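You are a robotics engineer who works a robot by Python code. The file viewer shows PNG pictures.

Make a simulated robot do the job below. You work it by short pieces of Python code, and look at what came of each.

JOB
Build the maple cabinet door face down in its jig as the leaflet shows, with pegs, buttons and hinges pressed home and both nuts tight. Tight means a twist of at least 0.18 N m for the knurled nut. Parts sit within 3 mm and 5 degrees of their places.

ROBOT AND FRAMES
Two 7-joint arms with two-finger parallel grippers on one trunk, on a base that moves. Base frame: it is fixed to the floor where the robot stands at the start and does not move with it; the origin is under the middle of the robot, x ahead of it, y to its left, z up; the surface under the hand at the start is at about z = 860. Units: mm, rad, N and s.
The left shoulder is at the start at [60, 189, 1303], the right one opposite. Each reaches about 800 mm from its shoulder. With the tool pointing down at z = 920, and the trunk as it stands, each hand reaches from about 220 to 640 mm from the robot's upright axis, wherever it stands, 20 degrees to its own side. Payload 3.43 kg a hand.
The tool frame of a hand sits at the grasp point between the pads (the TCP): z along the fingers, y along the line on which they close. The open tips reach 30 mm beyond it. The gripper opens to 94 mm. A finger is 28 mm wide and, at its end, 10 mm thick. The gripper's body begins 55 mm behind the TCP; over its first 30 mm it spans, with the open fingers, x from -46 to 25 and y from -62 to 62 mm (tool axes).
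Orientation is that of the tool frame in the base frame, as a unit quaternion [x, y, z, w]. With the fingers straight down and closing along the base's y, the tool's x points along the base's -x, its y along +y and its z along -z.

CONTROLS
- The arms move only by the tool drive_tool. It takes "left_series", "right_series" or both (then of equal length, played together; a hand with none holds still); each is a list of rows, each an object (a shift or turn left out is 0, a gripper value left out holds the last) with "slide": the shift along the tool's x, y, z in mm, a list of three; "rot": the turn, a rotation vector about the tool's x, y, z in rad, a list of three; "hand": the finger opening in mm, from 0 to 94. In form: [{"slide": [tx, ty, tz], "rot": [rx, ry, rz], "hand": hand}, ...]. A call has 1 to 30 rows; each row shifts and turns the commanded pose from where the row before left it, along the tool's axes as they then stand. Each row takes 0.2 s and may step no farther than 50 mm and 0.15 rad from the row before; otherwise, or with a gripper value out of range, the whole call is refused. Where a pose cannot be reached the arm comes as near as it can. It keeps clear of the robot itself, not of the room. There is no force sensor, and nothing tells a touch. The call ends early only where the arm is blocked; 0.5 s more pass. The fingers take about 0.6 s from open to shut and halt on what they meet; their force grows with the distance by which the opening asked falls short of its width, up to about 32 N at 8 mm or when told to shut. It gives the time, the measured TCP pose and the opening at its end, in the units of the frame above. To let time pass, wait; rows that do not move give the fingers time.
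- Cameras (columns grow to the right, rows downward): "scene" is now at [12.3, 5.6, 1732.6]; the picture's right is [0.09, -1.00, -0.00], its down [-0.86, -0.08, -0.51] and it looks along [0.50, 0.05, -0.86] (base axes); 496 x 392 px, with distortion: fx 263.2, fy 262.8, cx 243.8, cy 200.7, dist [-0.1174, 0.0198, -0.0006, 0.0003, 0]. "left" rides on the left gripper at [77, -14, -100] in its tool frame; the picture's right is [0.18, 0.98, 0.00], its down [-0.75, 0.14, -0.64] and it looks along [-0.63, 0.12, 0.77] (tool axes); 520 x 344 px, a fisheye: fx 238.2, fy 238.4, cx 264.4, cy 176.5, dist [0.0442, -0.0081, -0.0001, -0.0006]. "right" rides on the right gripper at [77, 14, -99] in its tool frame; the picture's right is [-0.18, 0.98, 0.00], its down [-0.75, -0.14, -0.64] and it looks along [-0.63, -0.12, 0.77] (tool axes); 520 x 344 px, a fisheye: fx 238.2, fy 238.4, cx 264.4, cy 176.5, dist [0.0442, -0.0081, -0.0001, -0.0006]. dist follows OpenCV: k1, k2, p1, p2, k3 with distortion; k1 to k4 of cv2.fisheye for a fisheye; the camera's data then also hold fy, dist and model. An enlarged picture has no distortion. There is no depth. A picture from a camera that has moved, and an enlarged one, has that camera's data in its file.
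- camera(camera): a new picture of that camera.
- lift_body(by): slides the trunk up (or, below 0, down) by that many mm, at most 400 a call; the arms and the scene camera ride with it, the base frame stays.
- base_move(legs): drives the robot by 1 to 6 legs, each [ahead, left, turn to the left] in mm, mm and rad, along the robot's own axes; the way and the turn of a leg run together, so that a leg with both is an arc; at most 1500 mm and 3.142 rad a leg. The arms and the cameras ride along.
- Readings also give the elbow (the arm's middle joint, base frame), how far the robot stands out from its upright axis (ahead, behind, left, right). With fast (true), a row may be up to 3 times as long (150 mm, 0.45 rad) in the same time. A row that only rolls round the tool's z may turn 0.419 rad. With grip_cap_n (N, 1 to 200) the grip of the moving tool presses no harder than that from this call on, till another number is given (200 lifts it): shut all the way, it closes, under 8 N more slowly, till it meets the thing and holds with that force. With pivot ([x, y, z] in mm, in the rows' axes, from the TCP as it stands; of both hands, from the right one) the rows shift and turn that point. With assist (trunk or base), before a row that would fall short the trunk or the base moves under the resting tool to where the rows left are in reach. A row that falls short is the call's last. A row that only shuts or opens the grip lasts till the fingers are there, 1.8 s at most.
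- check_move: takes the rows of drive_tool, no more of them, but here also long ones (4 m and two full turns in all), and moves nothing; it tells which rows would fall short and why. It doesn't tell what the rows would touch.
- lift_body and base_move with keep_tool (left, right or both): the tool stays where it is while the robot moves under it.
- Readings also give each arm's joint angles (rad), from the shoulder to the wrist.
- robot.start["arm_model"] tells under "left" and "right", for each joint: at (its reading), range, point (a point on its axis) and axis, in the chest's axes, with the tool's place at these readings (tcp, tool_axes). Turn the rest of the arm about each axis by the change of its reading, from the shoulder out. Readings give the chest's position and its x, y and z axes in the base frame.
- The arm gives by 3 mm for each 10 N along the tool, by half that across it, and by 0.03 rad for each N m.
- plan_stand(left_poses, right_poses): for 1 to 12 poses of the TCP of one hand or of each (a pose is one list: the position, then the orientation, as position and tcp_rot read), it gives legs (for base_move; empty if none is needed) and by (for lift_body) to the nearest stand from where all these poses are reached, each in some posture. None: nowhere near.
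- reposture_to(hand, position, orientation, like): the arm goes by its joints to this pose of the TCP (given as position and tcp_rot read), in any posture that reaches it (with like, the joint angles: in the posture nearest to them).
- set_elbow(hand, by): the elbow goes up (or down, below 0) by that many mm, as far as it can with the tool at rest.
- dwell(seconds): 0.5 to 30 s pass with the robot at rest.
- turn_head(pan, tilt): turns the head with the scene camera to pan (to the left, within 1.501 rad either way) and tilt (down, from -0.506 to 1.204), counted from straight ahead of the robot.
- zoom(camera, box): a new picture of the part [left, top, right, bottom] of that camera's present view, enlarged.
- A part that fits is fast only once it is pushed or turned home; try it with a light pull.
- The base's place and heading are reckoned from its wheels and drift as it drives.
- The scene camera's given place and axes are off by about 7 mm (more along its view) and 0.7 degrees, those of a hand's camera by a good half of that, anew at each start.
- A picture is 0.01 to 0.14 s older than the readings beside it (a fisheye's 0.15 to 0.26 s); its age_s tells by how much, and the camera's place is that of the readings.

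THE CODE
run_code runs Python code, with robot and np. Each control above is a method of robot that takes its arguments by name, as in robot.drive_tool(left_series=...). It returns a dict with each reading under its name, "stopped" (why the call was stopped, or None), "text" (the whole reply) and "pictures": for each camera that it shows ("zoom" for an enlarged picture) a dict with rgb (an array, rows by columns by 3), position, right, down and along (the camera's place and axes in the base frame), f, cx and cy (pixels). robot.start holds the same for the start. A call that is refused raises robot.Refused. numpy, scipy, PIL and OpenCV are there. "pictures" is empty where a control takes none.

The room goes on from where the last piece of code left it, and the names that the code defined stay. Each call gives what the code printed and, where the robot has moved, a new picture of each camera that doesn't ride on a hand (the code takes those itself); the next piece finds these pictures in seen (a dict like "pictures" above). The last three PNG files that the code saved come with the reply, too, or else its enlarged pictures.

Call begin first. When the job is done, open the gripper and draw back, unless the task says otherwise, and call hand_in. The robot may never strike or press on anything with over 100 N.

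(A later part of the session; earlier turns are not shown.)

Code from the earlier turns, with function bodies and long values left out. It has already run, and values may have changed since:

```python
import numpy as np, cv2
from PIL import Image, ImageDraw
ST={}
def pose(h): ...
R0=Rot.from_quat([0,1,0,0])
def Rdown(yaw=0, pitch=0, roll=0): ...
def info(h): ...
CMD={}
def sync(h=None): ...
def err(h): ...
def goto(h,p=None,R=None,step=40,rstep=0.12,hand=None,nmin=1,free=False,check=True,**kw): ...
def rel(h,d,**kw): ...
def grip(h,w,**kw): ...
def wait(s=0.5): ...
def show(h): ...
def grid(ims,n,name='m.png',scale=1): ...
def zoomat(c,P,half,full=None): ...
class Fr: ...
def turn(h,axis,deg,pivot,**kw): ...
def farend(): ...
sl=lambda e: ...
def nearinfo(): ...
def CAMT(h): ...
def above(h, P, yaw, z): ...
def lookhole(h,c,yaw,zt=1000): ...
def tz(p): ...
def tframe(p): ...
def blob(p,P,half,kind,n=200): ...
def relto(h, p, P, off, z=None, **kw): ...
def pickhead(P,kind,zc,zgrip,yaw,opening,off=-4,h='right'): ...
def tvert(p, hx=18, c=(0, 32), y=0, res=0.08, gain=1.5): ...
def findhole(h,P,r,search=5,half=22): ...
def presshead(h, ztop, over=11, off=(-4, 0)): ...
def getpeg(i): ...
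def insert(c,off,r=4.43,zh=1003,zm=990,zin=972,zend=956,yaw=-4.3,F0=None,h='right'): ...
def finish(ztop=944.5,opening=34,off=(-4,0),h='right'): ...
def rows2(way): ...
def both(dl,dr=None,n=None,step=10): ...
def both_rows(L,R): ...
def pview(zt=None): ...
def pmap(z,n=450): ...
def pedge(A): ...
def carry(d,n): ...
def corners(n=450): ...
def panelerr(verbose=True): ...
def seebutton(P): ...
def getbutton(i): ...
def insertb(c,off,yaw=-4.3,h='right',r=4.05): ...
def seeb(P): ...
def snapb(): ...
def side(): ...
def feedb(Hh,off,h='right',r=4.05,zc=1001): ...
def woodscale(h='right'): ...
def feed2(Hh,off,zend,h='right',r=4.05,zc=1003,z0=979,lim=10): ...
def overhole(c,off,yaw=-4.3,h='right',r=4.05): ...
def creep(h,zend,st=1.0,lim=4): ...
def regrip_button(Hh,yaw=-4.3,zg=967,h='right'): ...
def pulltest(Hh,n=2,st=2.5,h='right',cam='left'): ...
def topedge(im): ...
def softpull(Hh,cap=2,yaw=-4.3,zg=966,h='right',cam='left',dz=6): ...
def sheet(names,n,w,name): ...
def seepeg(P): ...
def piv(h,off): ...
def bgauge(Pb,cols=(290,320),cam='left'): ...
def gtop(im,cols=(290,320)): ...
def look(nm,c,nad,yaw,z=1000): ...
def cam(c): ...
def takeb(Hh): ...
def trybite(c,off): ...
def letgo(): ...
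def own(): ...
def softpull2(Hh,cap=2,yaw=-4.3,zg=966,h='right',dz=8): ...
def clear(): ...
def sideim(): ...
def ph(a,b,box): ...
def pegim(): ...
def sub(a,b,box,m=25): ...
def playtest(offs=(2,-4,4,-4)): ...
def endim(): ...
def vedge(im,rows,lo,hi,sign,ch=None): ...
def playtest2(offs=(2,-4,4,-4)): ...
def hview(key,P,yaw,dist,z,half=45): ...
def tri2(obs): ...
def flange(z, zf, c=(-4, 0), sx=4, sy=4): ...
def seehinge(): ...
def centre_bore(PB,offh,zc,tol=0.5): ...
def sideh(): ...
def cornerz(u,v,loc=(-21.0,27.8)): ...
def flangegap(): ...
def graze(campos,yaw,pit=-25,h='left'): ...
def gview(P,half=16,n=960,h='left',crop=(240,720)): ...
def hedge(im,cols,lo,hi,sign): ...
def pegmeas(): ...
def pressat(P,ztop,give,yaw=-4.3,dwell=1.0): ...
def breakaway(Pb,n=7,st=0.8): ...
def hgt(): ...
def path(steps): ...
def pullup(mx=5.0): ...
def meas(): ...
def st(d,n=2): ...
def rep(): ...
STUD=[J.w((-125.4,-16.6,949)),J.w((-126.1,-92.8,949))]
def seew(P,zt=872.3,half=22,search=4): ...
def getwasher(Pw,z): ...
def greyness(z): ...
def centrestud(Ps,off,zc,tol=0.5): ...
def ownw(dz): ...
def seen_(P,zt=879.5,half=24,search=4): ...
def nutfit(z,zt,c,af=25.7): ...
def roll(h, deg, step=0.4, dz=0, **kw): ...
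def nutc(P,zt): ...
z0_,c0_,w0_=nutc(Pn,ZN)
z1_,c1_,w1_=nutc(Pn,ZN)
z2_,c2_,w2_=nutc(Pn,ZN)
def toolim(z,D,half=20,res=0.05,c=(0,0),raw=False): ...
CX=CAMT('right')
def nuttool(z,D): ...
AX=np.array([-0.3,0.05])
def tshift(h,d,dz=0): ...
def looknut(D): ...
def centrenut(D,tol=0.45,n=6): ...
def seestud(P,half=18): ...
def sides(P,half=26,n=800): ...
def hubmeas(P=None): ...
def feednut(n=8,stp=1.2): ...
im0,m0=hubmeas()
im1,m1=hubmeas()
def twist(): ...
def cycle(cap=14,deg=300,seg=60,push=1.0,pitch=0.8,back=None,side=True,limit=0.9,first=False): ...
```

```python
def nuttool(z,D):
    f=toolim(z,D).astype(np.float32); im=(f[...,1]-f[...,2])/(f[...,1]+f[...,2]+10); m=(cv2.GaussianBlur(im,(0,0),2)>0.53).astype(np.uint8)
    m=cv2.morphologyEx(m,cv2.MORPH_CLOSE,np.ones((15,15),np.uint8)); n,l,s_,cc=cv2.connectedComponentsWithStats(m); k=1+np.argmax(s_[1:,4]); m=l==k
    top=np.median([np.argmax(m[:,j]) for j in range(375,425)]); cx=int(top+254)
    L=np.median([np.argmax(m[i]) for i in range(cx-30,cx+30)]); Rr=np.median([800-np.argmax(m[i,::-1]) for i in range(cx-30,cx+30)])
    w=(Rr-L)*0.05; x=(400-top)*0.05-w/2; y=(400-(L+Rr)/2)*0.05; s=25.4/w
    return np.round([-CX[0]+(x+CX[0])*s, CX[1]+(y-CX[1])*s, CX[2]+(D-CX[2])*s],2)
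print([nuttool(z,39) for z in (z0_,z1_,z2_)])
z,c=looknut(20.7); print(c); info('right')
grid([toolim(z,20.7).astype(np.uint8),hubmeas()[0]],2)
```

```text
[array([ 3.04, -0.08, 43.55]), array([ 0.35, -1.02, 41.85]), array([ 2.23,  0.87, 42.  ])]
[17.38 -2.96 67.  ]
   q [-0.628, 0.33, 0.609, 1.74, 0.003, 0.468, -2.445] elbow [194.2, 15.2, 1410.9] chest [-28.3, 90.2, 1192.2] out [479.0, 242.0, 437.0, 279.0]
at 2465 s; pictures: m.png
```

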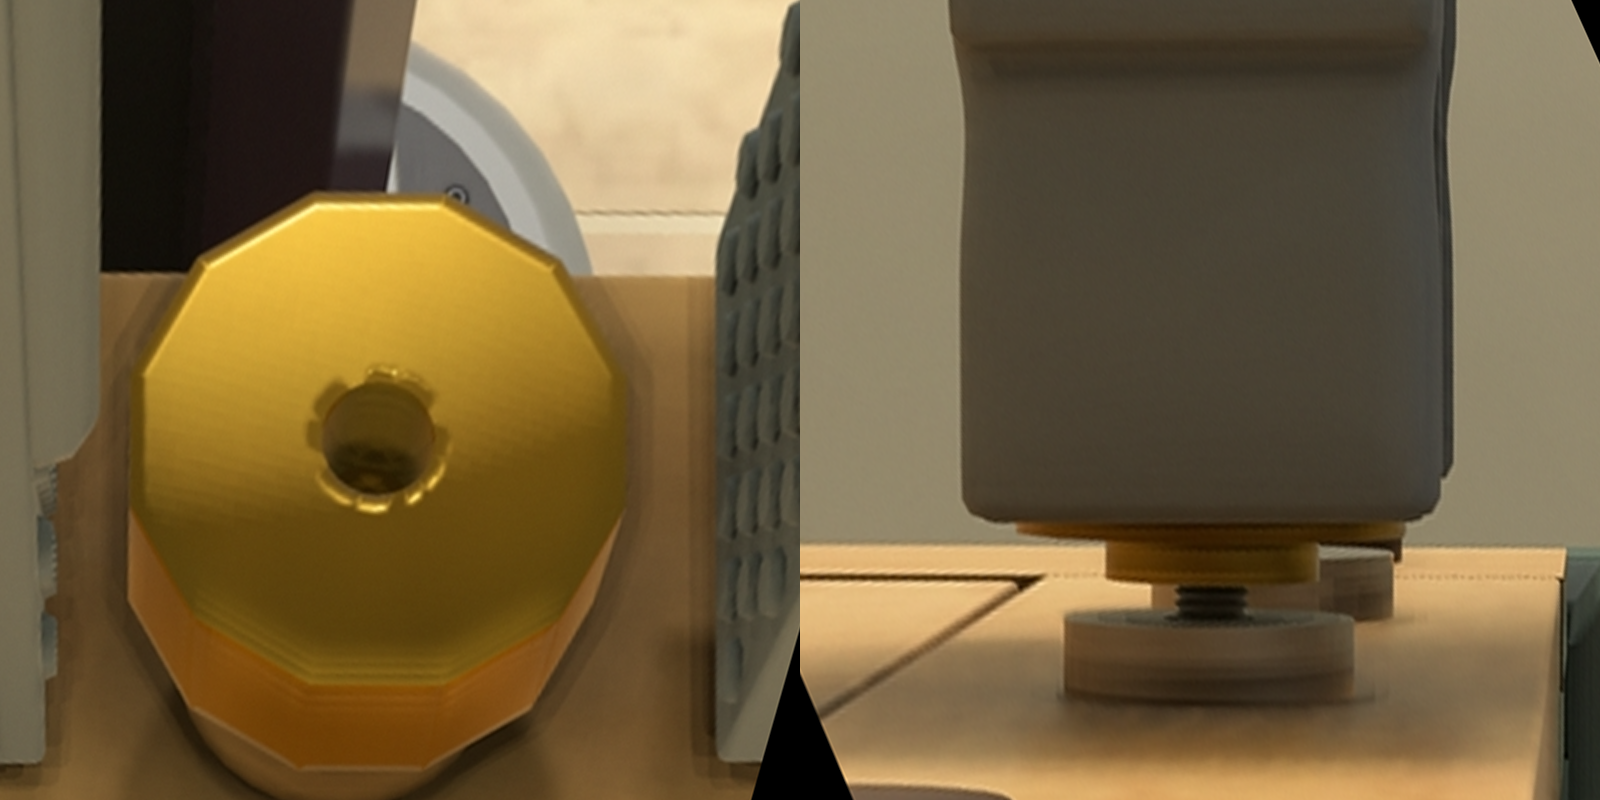

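```python
from scipy.ndimage import map_coordinates
def nutpoly(z,D,draw=False):
    raw=toolim(z,D,res=0.1); f=np.log(raw.astype(np.float32)+25); f=cv2.GaussianBlur(f,(0,0),1.0)
    gy=np.stack([cv2.Sobel(f[...,k],cv2.CV_32F,0,1) for k in range(3)]); gx=np.stack([cv2.Sobel(f[...,k],cv2.CV_32F,1,0) for k in range(3)])
    ks=np.arange(12); tt=np.linspace(-0.85,0.85,9)
    def pts(x,y,a,ph):
        th=np.radians(30*ks+ph)[:,None]; nx,ny=np.cos(th),np.sin(th); s=tt*a*np.tan(np.pi/12)
        X=x+a*nx-s*ny; Y=y+a*ny+s*nx; return 199.5-X*10,199.5-Y*10,nx+0*s,ny+0*s
    def score(x,y,a,ph):
        I,Jj,nx,ny=pts(x,y,a,ph); v=np.stack([map_coordinates(gy[k],[I,Jj],order=1)*nx+map_coordinates(gx[k],[I,Jj],order=1)*ny for k in range(3)])
        e=np.linalg.norm(v.mean(2),axis=0); return np.sum(np.sqrt(e))
    best=max(((score(x,y,12.6,ph),x,y,12.6,ph) for x in np.arange(-4,4.1,0.4) for y in np.arange(-3,3.1,0.4) for ph in (0,)),key=lambda t:t[0])
    from scipy.optimize import minimize
    cands=[minimize(lambda p:-score(*p),[best[1],best[2],12.6,ph],method='Nelder-Mead',options=dict(initial_simplex=np.array([best[1],best[2],12.6,ph])+np.vstack([np.zeros(4),np.diag([0.3,0.3,0.15,3])]),xatol=0.01,fatol=1e-3)) for ph in (0,-8,8,15)]
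    r=min(cands,key=lambda r:r.fun); x,y,a,ph=r.x
    if draw:
        im=Image.fromarray(raw.astype(np.uint8)); d=ImageDraw.Draw(im); I,Jj,_,_=pts(x,y,a,ph)
        for i,j in zip(I.ravel(),Jj.ravel()): d.point((j,i),fill=(255,0,0))
        return np.round(r.x,2),np.array(im)
    return np.round(r.x,2)
def nuttool(z,D):
    x,y,a,ph=nutpoly(z,D); s=12.62/a
    return np.round([-CX[0]+(x+CX[0])*s, CX[1]+(y-CX[1])*s, CX[2]+(D-CX[2])*s,ph],2)
print([nuttool(zz,38.5) for zz in (z0_,z1_,z2_)]); print(nuttool(z,20.7))
r_,im=nutpoly(z,20.7,True); print(r_); grid([im,nutpoly(z0_,38.5,True)[1]],2)
```

```text
[array([ 0.87,  0.35, 39.09, 29.38]), array([-0.99, -0.66, 38.62, -0.13]), array([ 0.4 ,  1.23, 38.03, -0.48])]
[ 0.8   0.27 25.78 30.01]
[-2.22  0.83 12.15 30.01]
at 2465 s; pictures: m.png
```

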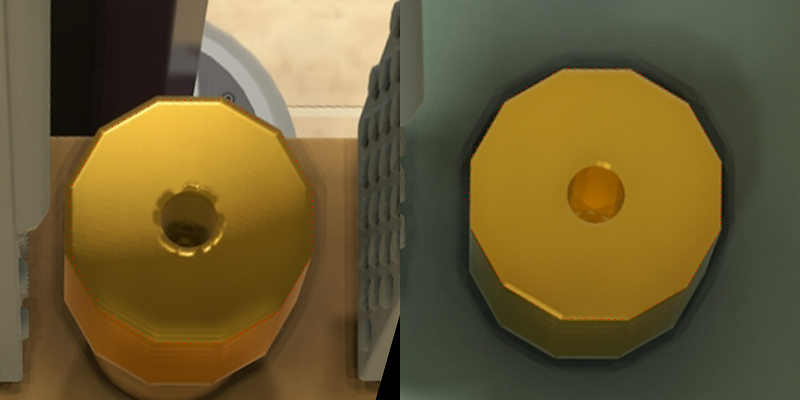

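```python
def nutxy(D=21.0):
    t,R=pose('right'); z=zoomat('right',t+R.apply([0,0,D]),24); r=nutpoly(z,D); return z,r[:2],(r[3]+15)%30-15
def cycle(cap=14,deg=300,seg=60,push=1.0,pitch=0.8,back=None,side=True,limit=0.9,first=False,D=21.0):
    if not first: st(push)
    grip('right',34,grip_cap_n=200); wait()
    if back!=0: roll('right',-(back or deg)); wait()
    z,c,ph=nutxy(D); txt=' nut %s %.1f'%(c,ph)
    for k in range(2):
        if np.hypot(*(c-AX))<0.8: break
        assert np.hypot(*(c-AX))<4,c
        tshift('right',(c-AX)*0.7); z,c,ph=nutxy(D); txt+=' -> %s'%c
    print(txt)
    grip('right',0,grip_cap_n=cap); wait(0.5); st(-push); t0=twist(); log=[]
    for k in range(int(deg/seg)):
        roll('right',seg,step=0.22,dz=-pitch*seg/360); wait(); m=hubmeas()[1] if side else None
        log.append((twist(),float(ST['right_finger_gap']),m[1] if m else None))
        if abs(log[-1][0]-t0)>limit: break
    print(' ',t0,log,err('right')[0],'q7',ST['right_joint angles'][6])
    return log
cycle(first=True,back=0); cycle()
grid([hubmeas()[0]],1)
```

```text
nut [-1.9   1.02] -0.4 -> [-0.8   0.09]
  -0.09 [(-0.04, 24.7, 585), (-0.18, 24.7, 584), (0.14, 24.7, 585), (0.12, 24.7, 587), (0.08, 24.7, 590)] [-0.14 -0.75  1.27] q7 2.796
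 nut [-1.08  1.09] 0.6 -> [-1.    0.08]
  0.03 [(-0.04, 24.7, 592), (-0.08, 24.7, 593), (0.14, 24.7, 587), (-0.04, 24.7, 589), (0.18, 24.7, 589)] [0.38 0.52 1.93] q7 2.784
at 2497 s; pictures: scene, m.png
```

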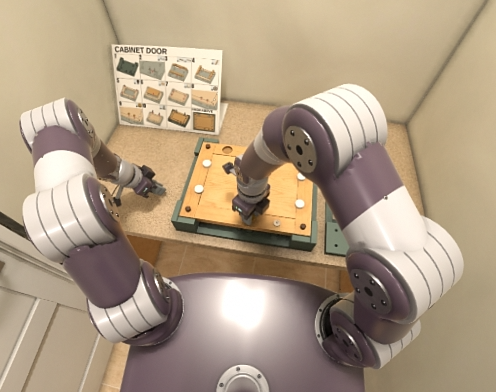

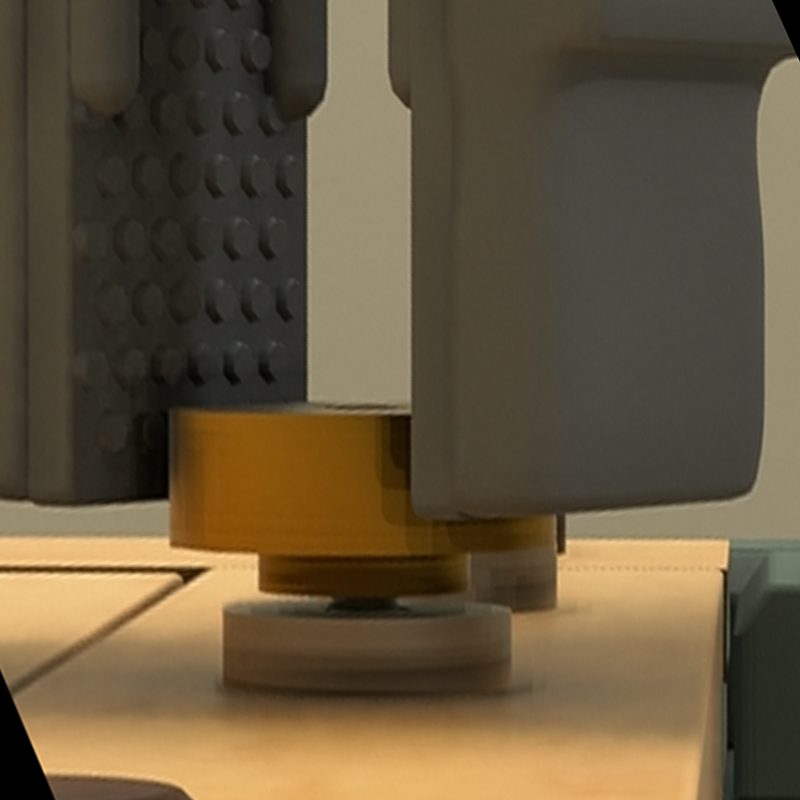

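```python
st(1.0); grip('right',34,grip_cap_n=200); wait(); st(-1.2)
cycle(first=True,seg=60)
grid([hubmeas()[0]],1)
```

```text
nut [-1.02  0.05] 0.2
  0.37 [(0.12, 25.0, 593), (-0.08, 25.0, 597), (-0.09, 25.0, 599), (0.12, 25.0, 601), (0.18, 25.0, 604)] [ 0.88 -0.48  3.7 ] q7 2.787
at 2518 s; pictures: scene, m.png
```

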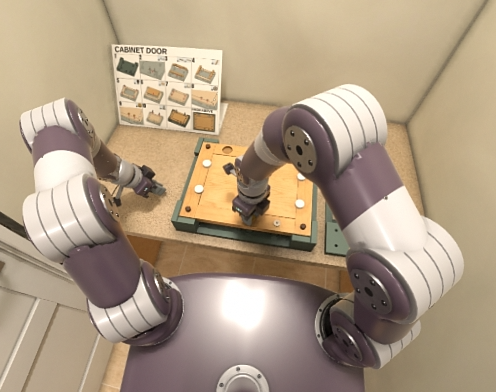

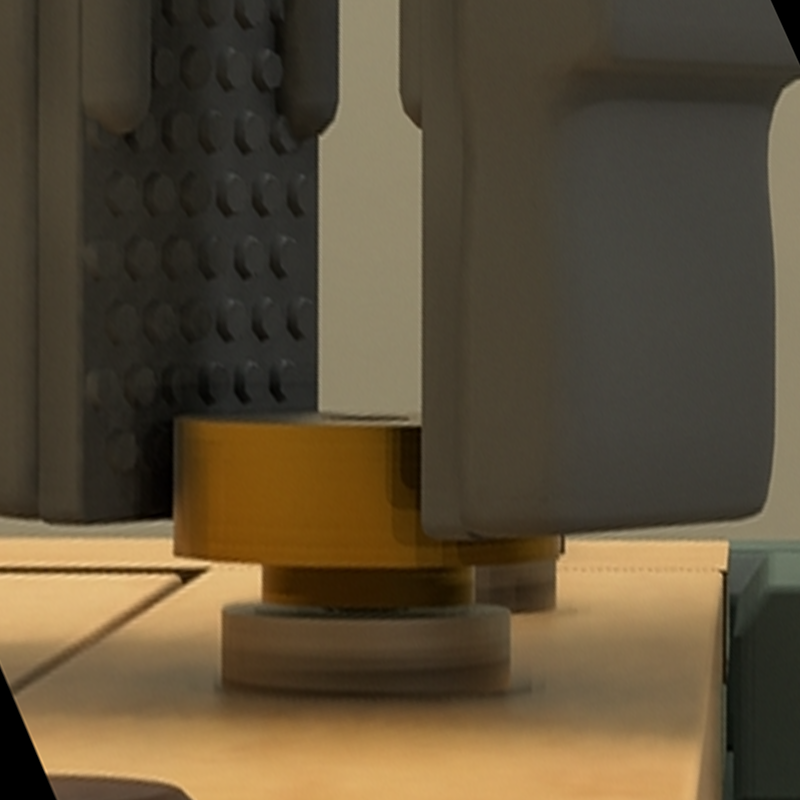

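```python
st(1.0)
cycle(seg=30,push=0.5,limit=0.7)
t,R=pose('right'); z=zoomat('right',t+R.apply([0,0,21]),24)
grid([hubmeas()[0],toolim(z,21).astype(np.uint8)],2)
```

```text
nut [-2.81  0.56] 0.5 -> [-0.78 -0.36]
  0.26 [(0.31, 24.8, 604), (-0.04, 24.8, 606), (0.01, 24.8, 608), (0.18, 24.8, 610), (0.04, 24.8, 610), (0.37, 24.8, 613), (0.2, 24.8, 610), (-0.04, 24.8, 610), (0.09, 24.8, 610), (0.02, 24.8, 615)] [-1.15 -0.19  4.17] q7 2.784
at 2545 s; pictures: scene, m.png
```

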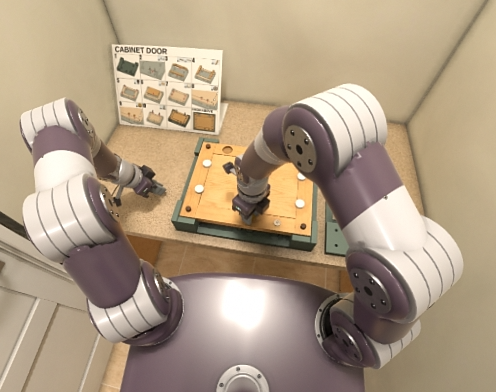

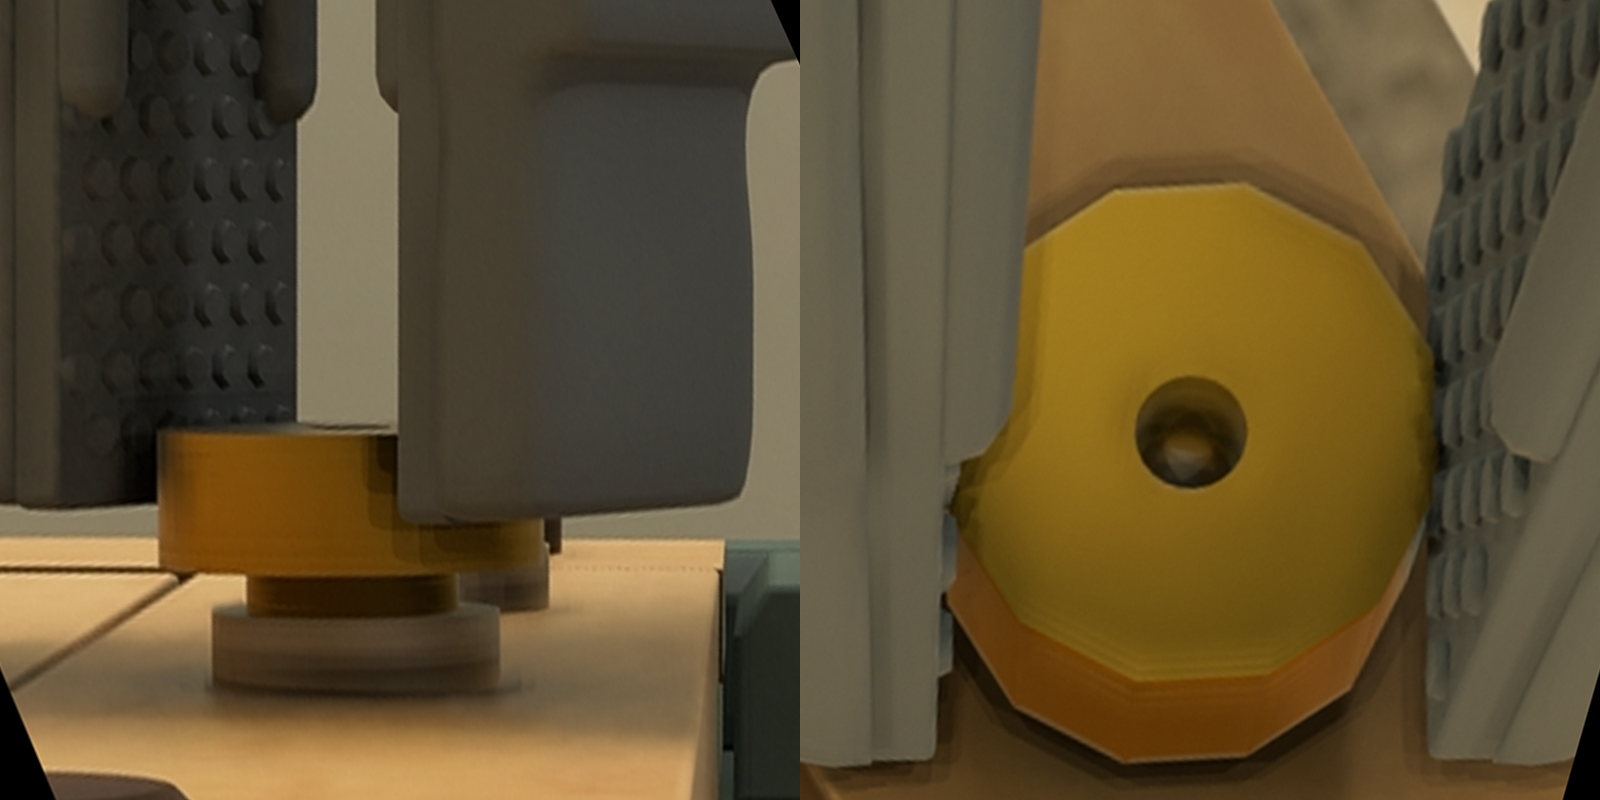

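```python
grip('right',34,grip_cap_n=200); wait(); show('right'); roll('right',-300); wait(); show('right')
p_=pose('right')[0]; CMD['right']=(np.r_[CMD['right'][0][:2],p_[2]],CMD['right'][1]); st(-2.5); show('right')
z,c,ph=nutxy(); print(c,ph)
if np.hypot(*(c-AX))>0.8: tshift('right',(c-AX)*0.7); z,c,ph=nutxy(); print(c,ph)
i0=hubmeas()[0]
def tighten(cap,seg=15,n=20,lim=0.8,slip=7):
    grip('right',0,grip_cap_n=cap); wait(0.8); t0=twist(); z,c,ph0=nutxy(); log=[]; print(t0,ph0)
    for k in range(n):
        if ST['right_joint angles'][6]>2.75: break
        roll('right',seg,step=0.13); wait(); z,c,ph=nutxy()
        log.append((twist(),float(ST['right_finger_gap']),round(float(ph),1)))
        if abs(log[-1][0]-t0)>lim or abs(ph-ph0)>slip: break
    print(log,err('right')[0],'q7',ST['right_joint angles'][6]); return z
z=tighten(14)
grid([i0,hubmeas()[0],toolim(z,21).astype(np.uint8)][1:],2)
```

```text
right [318.2 103.9 975.3] ypr [-124.36   -0.26   -0.01] gap 33.8 err [-0.45  0.01  3.57] [-0.13  0.11  0.02] t 2545.7
right [318.4 103.8 975.1] ypr [175.99  -0.22   0.24] gap 33.8 err [-0.25 -0.09  3.37] [-0.14  0.19  0.37] t 2549.5
right [318.2 104.4 972.5] ypr [175.99  -0.22   0.24] gap 33.8 err [-0.45  0.51 -0.1 ] [-0.14  0.19  0.37] t 2550.6
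[ 0.19 -0.26] 2.9200000000000017
0.37 1.1400000000000006
[(0.38, 24.8, 1.5), (0.2, 24.8, 1.3), (-0.01, 24.8, 1.6), (0.28, 24.8, 1.5), (0.18, 24.8, 1.8), (0.25, 24.6, 2.2), (0.26, 24.6, 2.3), (0.33, 24.5, 4.4), (0.13, 25.0, 9.4)] [-1.75  0.61  0.8 ] q7 -0.084
at 2565 s; pictures: scene, m.png
```

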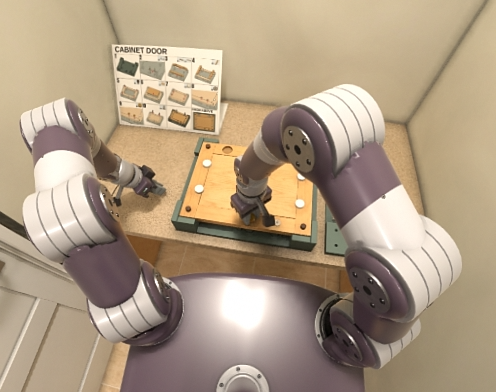

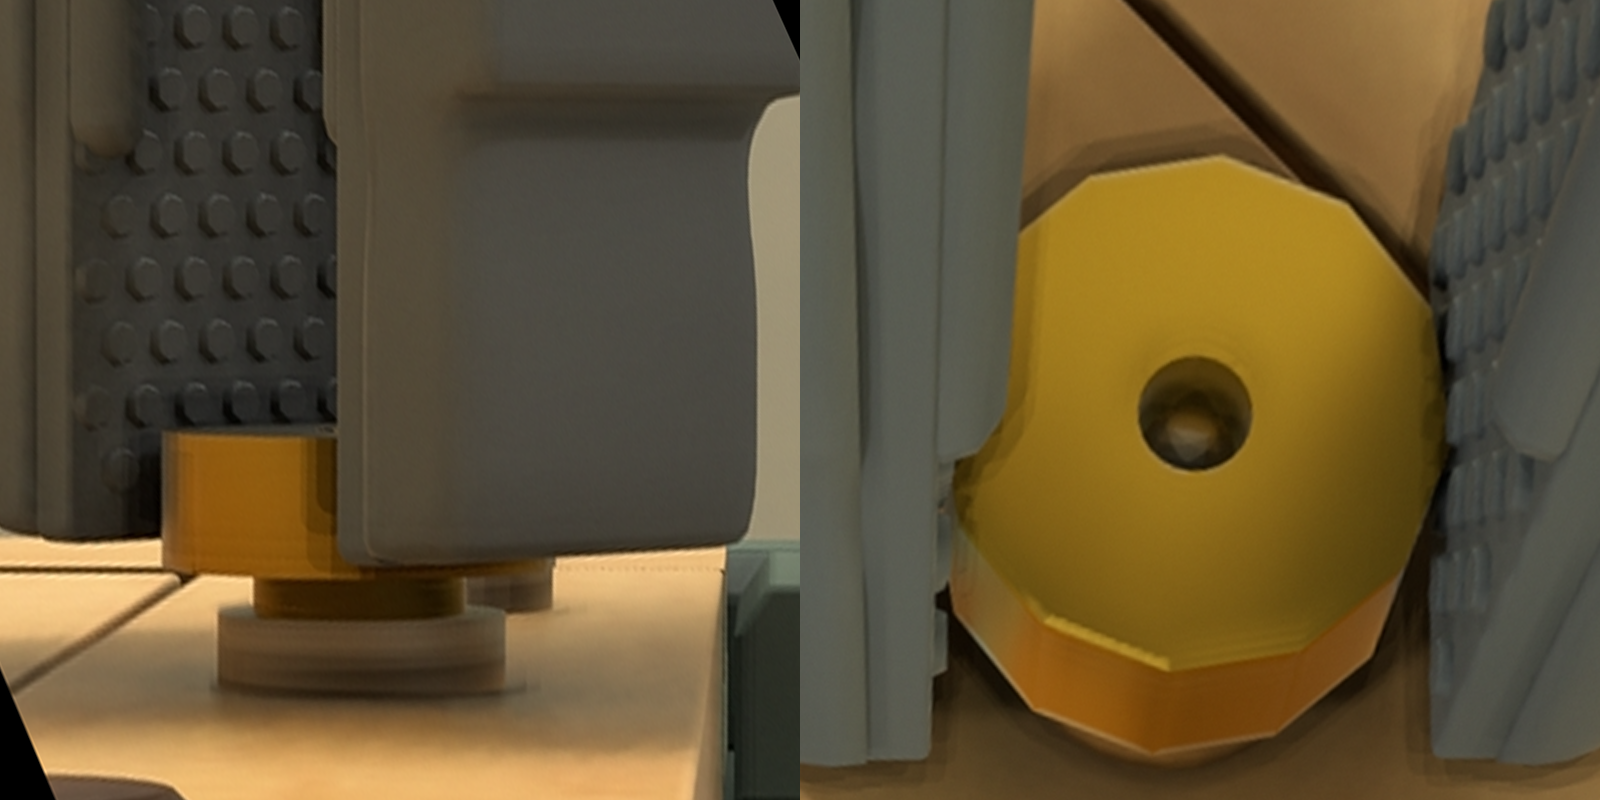

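```python
def resquare():
    grip('right',34,grip_cap_n=200); wait(); z,c,ph=nutxy(); print('open',c,ph)
    roll('right',-ph-(30 if ST['right_joint angles'][6]>1.5 else 0)); wait(); z,c,ph=nutxy(); print('square',c,ph)
    if np.hypot(*(c-AX))>0.8: tshift('right',(c-AX)*0.7); z,c,ph=nutxy(); print(c,ph)
resquare()
z=tighten(24,seg=6,n=16,lim=1.5,slip=7)
grid([hubmeas()[0],toolim(z,21).astype(np.uint8)],2)
```

```text
open [-1.71  0.96] 8.990000000000002
square [-0.95  1.34] 0.3000000000000007
[-0.9  0.1] -0.019999999999999574
0.09 0.15000000000000036
[(0.19, 24.3, -0.0), (0.42, 24.3, 0.2), (0.08, 24.3, 0.1), (0.41, 24.3, 0.8), (0.32, 24.3, 1.3), (0.4, 24.3, 1.1), (0.31, 24.3, 1.7), (0.34, 24.3, 1.5), (0.15, 24.3, 1.6), (0.52, 24.3, 2.1), (0.41, 24.3, 2.2), (0.38, 24.3, 3.1), (0.16, 24.3, 2.7), (0.57, 24.4, 3.1), (0.26, 24.3, 4.6), (0.34, 24.8, 10.0)] [-0.56 -0.42  0.4 ] q7 1.414
at 2587 s; pictures: scene, m.png
```

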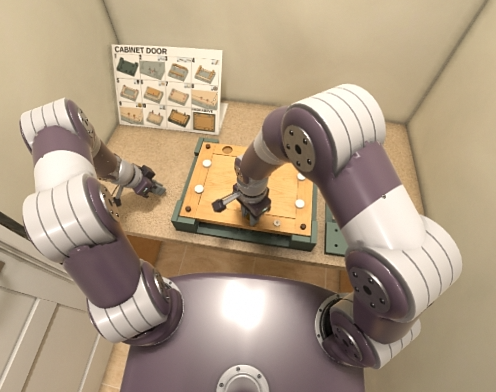

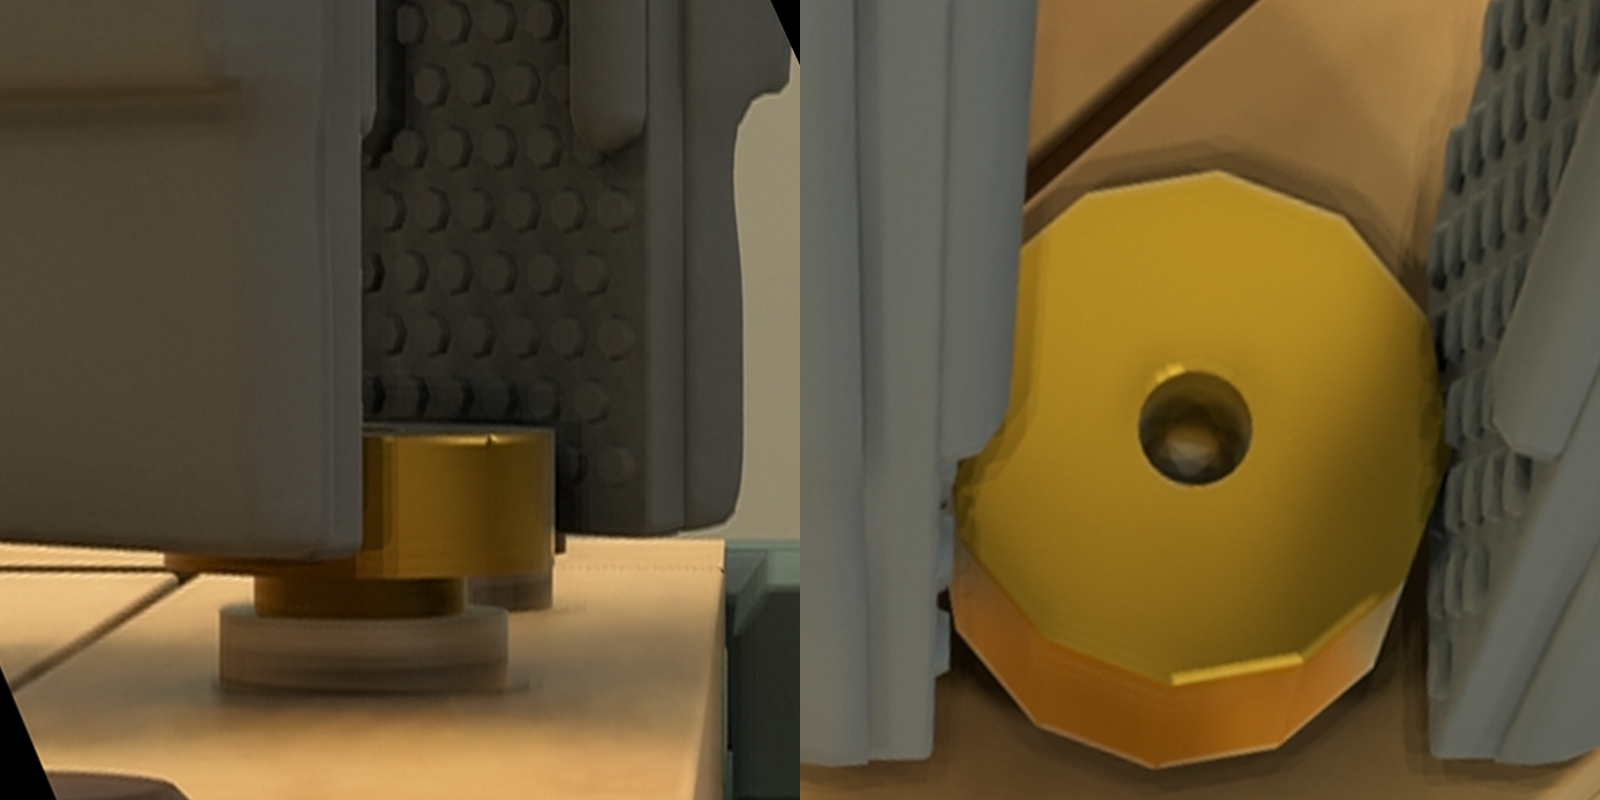

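```python
grip('right',34,grip_cap_n=200); wait(); roll('right',-180); wait()
resquare()
fr=[]
for k in range(5): roll('right',6,step=0.13); wait(); fr.append(twist())
print('free',fr); resquare()
z=tighten(200,seg=5,n=24,lim=2.0,slip=8)
grid([hubmeas()[0],toolim(z,21).astype(np.uint8)],2)
```

```text
open [-0.62  0.46] 10.23
square [-0.85  0.19] -0.03999999999999915
free [0.22, 0.11, 0.16, 0.32, 0.15]
open [0.53 0.77] -0.4399999999999995
square [0.53 0.81] 0.16999999999999993
[-0.68  0.22] 0.05000000000000071
0.27 0.0
[(0.32, 24.3, 1.5), (0.41, 24.3, 1.7), (0.2, 24.3, 2.3), (0.49, 24.3, 2.2), (0.63, 24.3, 3.3), (0.44, 24.4, 3.3), (0.32, 24.4, 3.6), (0.76, 24.4, 3.8), (0.42, 24.4, 4.2), (0.2, 24.4, 4.2), (0.17, 24.4, 4.2), (0.61, 24.4, 4.7), (0.79, 24.6, 7.9), (0.29, 24.6, 10.8)] [-0.55 -0.75  0.2 ] q7 -0.131
at 2618 s; pictures: scene, m.png
```

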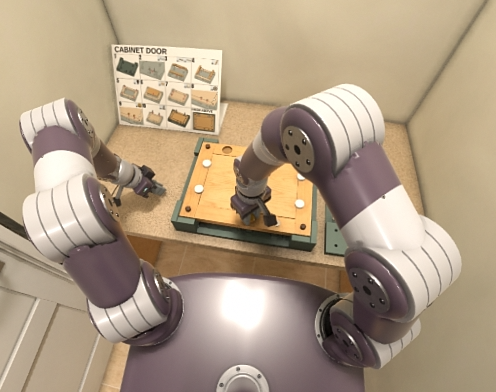

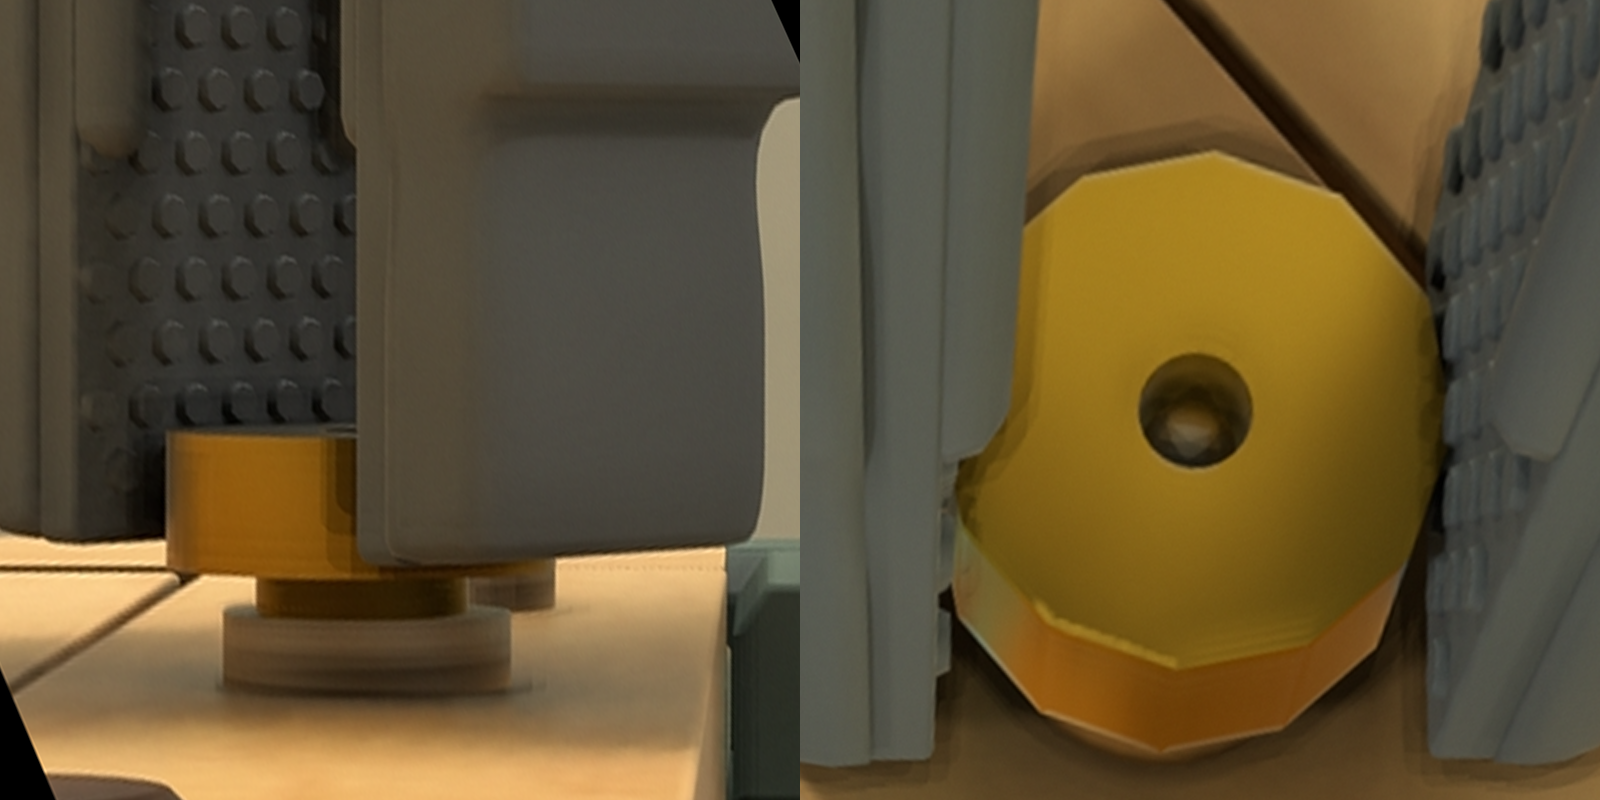

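```python
grip('right',38); wait(); sync('right'); CMD['right']=(CMD['right'][0],CMD['right'][1])
y_=(pose('right')[1]*R0.inv()).as_euler('ZYX',degrees=True)[0]; print(y_)
goto('right',np.r_[CMD['right'][0][:2],1015],Rdown(y_),step=12,free=True)
Pn=np.array([466.5,-327,880.]); yw=88
goto('right',[400,-150,1015],Rdown(60),free=True)
goto('right',np.r_[Pn[:2],1000],Rdown(yw),free=True); goto('right',np.r_[Pn[:2],950],free=True); wait(); info('right')
z,c,ph=nutxy(70); print(c,ph)
grid([nutpoly(z,70,True)[1]],1)
```

```text
43.53825625958452
   q [0.478, 0.829, 0.368, 1.173, 0.003, 0.771, -2.023] elbow [274.5, -228.1, 1326.0] chest [-29.0, 90.1, 1192.1] out [552.0, 242.0, 436.0, 519.0]
[0.43 2.55] 4.629999999999999
at 2627 s; pictures: scene, m.png
```

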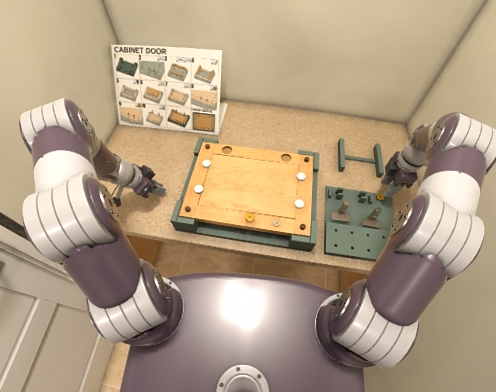

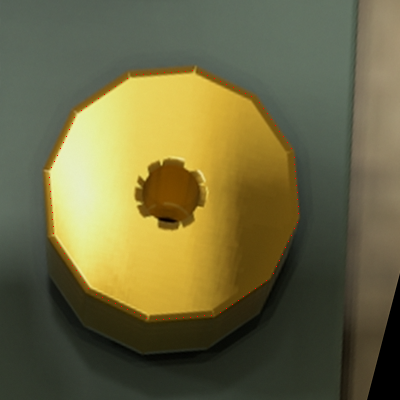

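```python
roll('right',-ph); tshift('right',c-AX,-30)
z,c,ph=nutxy(40); print(c,ph,nuttool(z,40)); tshift('right',c-AX,901.3-CMD['right'][0][2])
for k in range(6):
    z,c,ph=nutxy(20.7); print(c,ph,nuttool(z,20.7),pose('right')[0][2])
    if np.hypot(*(c-AX))<0.5 or k==5: break
    tshift('right',(c-AX)*0.8)
i0=toolim(z,20.7).astype(np.uint8)
grip('right',0); wait(); show('right'); z,c,ph=nutxy(20.7); print(c,ph)
grid([i0,toolim(z,20.7).astype(np.uint8)],2)
```

```text
[-0.21  1.06] 0.0 [-0.15  1.05 40.12 -0.  ]
[-1.61  0.05] -0.07000000000000028 [-1.11 -0.05 21.54 -0.07] 901.7
[ 0.66 -0.11] 0.009999999999999787 [ 0.09 -0.   19.77  0.01] 899.8
[ 0.26 -0.02] 0.0 [ 0.26 -0.02 20.7   0.  ] 901.0
[-0.58 -0.08] -0.01999999999999602 [-0.45 -0.1  20.91 29.98] 900.9
right [ 463.7 -327.1  900.8] ypr [92.68 -0.    0.16] gap 24.4 err [ 1.09 -0.59 -0.5 ] [-0.    0.16  0.11] t 2635.1
[-1.15  0.11] -0.6199999999999992
at 2635 s; pictures: scene, m.png
```

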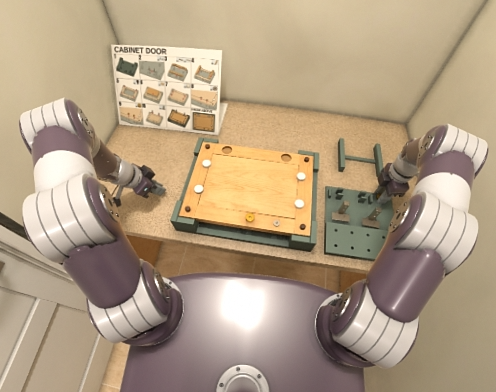

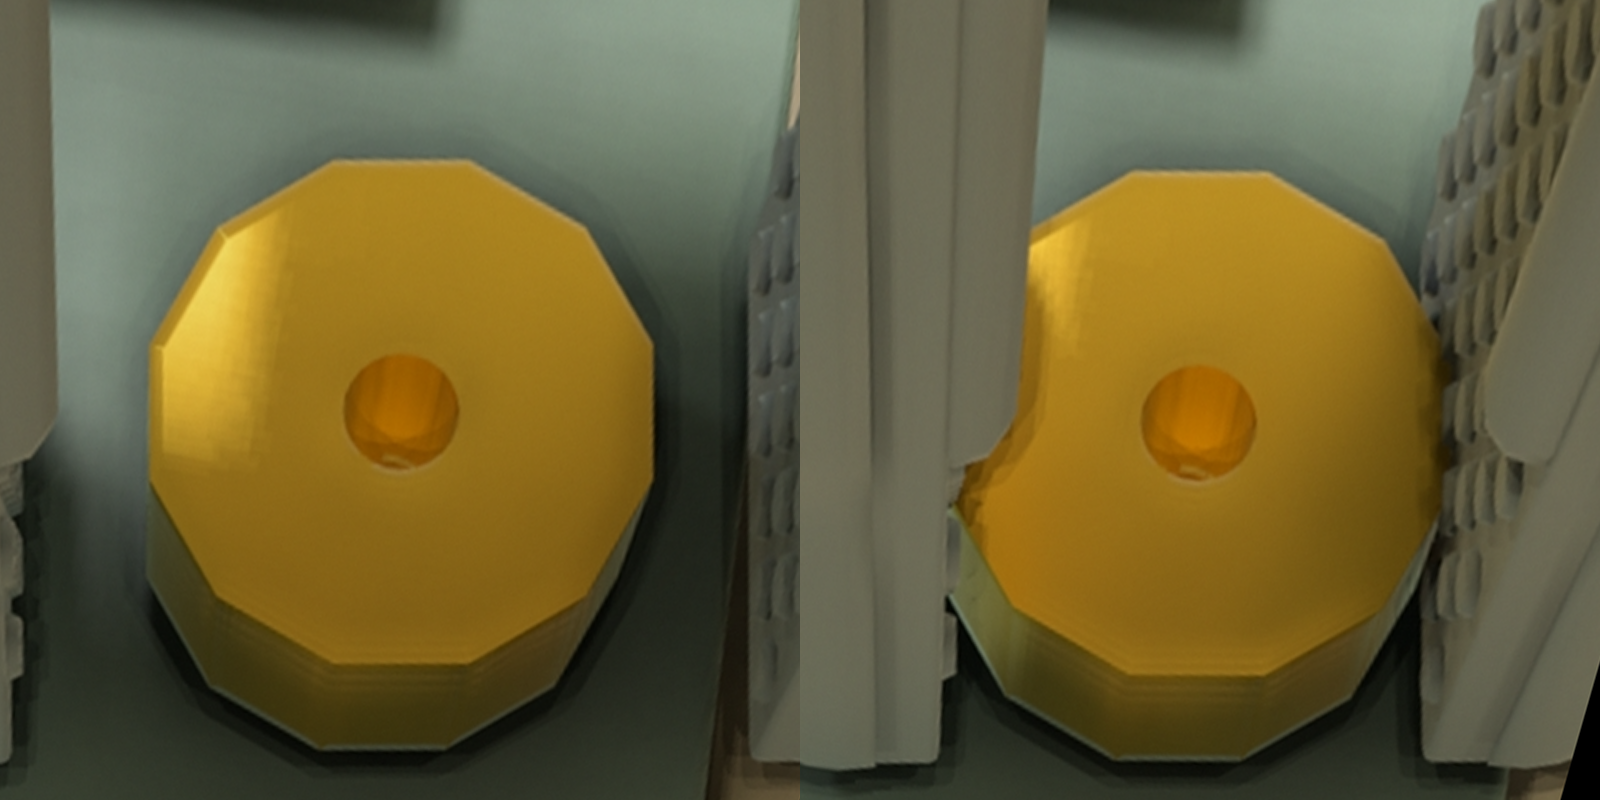

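```python
rel('right',(0,0,12),step=4); goto('right',np.r_[CMD['right'][0][:2],1025],step=25,free=True); wait()
offn=(-1.1,0.1); Y=Fr(STUD[1],-4.4)
goto('right',[400,-150,1028],Rdown(45),free=True); goto('right',Y.w((-offn[0],-offn[1],1028)),Rdown(-4.4),free=True); wait()
goto('left',np.r_[CMD['left'][0][:2],980],step=20,free=True); graze([195,480,966],-33)
z,Ps,o=seestud(STUD[1]); print(o); relto('right',z,Ps,offn,1022,step=5)
Ps,im=centrestud(Ps,offn,1018); PSV=Ps+[0,0,4]
rel('right',(0,0,987-CMD['right'][0][2]),step=4); wait(); show('right')
t,R=pose('right'); z=zoomat('right',t+R.apply([6,0,30]),28)
Image.fromarray(np.array(im)).save('g.png')
grid([sides(PSV),toolim(z,20.7,half=26,res=0.065).astype(np.uint8)],2)
```

```text
tcp [304.05 426.69 907.18]
   q [0.785, 0.183, 1.162, 1.599, 1.363, 0.435, -2.677] elbow [169.0, 409.2, 1352.5] chest [-29.0, 91.0, 1194.9] out [394.0, 242.0, 443.0, 275.0]
[-1.66 -2.69  2.45  0.01  1.  ]
  stud [-0.87  1.41  2.45  0.    1.  ]
  stud [-0.48  0.57  2.45  0.    1.  ]
  stud [-0.47  0.56  2.45  0.05  1.  ]
  stud [-2.03 -0.24  2.45  0.01  1.  ]
  stud [-1.02  0.06  2.45  0.01  1.  ]
right [311.1  27.3 986.5] ypr [-4.59 -0.   -0.11] gap 24.4 err [ 0.06 -1.58 -0.5 ] [-0.07  0.   -0.12] t 2655.6
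at 2656 s; pictures: scene, g.png, m.png
```

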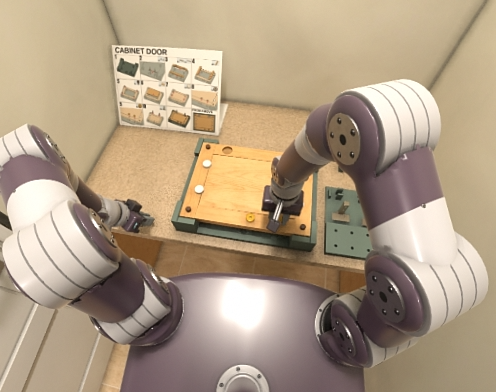

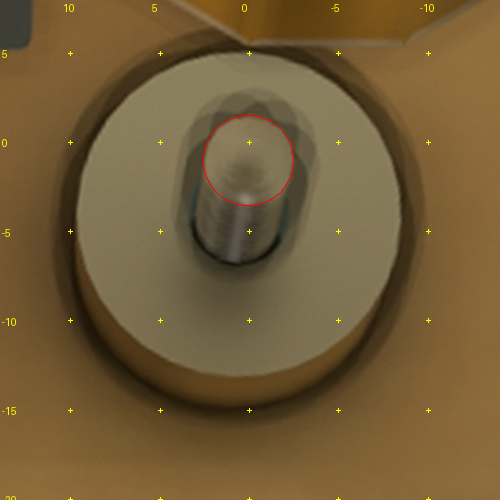

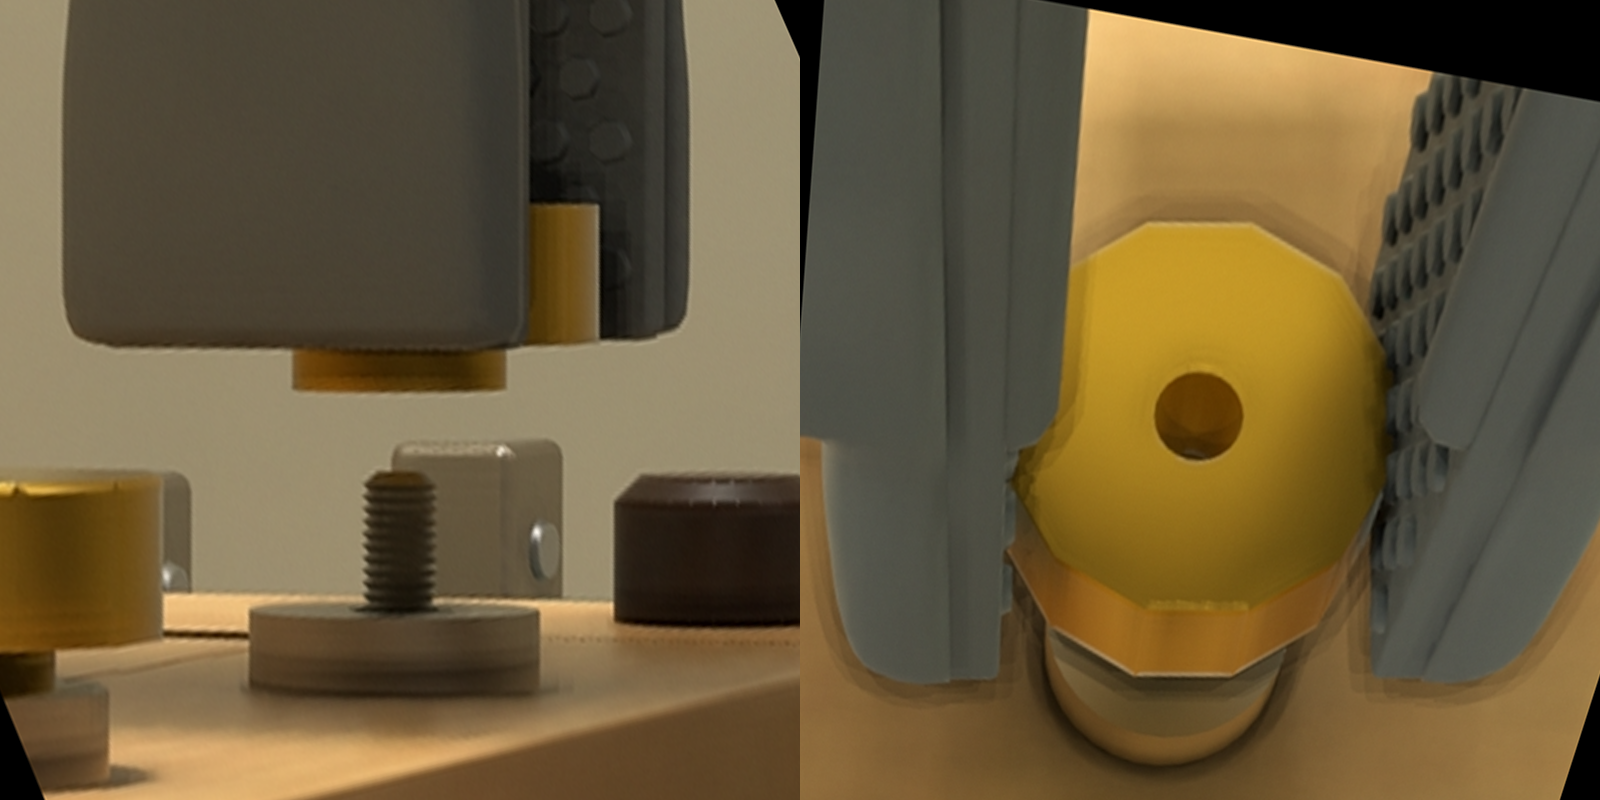

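```python
st(-3); grid(feednut(n=10),2)
```

```text
(396.0, 423, 198)
983.0 [-1.54 -1.58  0.2 ] (394.5, 443, 197) -0.1
981.7 [ 1.26 -2.08  0.1 ] (394.5, 463, 197) -0.2
980.0 [-1.04 -1.08 -0.4 ] (406.0, 490, 198) -0.8
977.5 [-1.54 -1.58 -1.7 ] (405.5, 510, 199) -0.9
978.0 [ 0.06 -1.18  0.  ] (405.0, 522, 200) -0.4
976.4 [ 0.06 -2.38 -0.4 ] (394.0, 543, 198) -0.6
975.0 [-0.34 -0.08 -0.6 ] (398.0, 567, 198) -1.0
975.0 [-0.24 -0.08  0.6 ] (386.5, 549, 199) 1.4
975.0 [-0.24 -0.08  1.8 ] (387.0, 551, 198) 2.5
at 2667 s; pictures: scene, m.png
```

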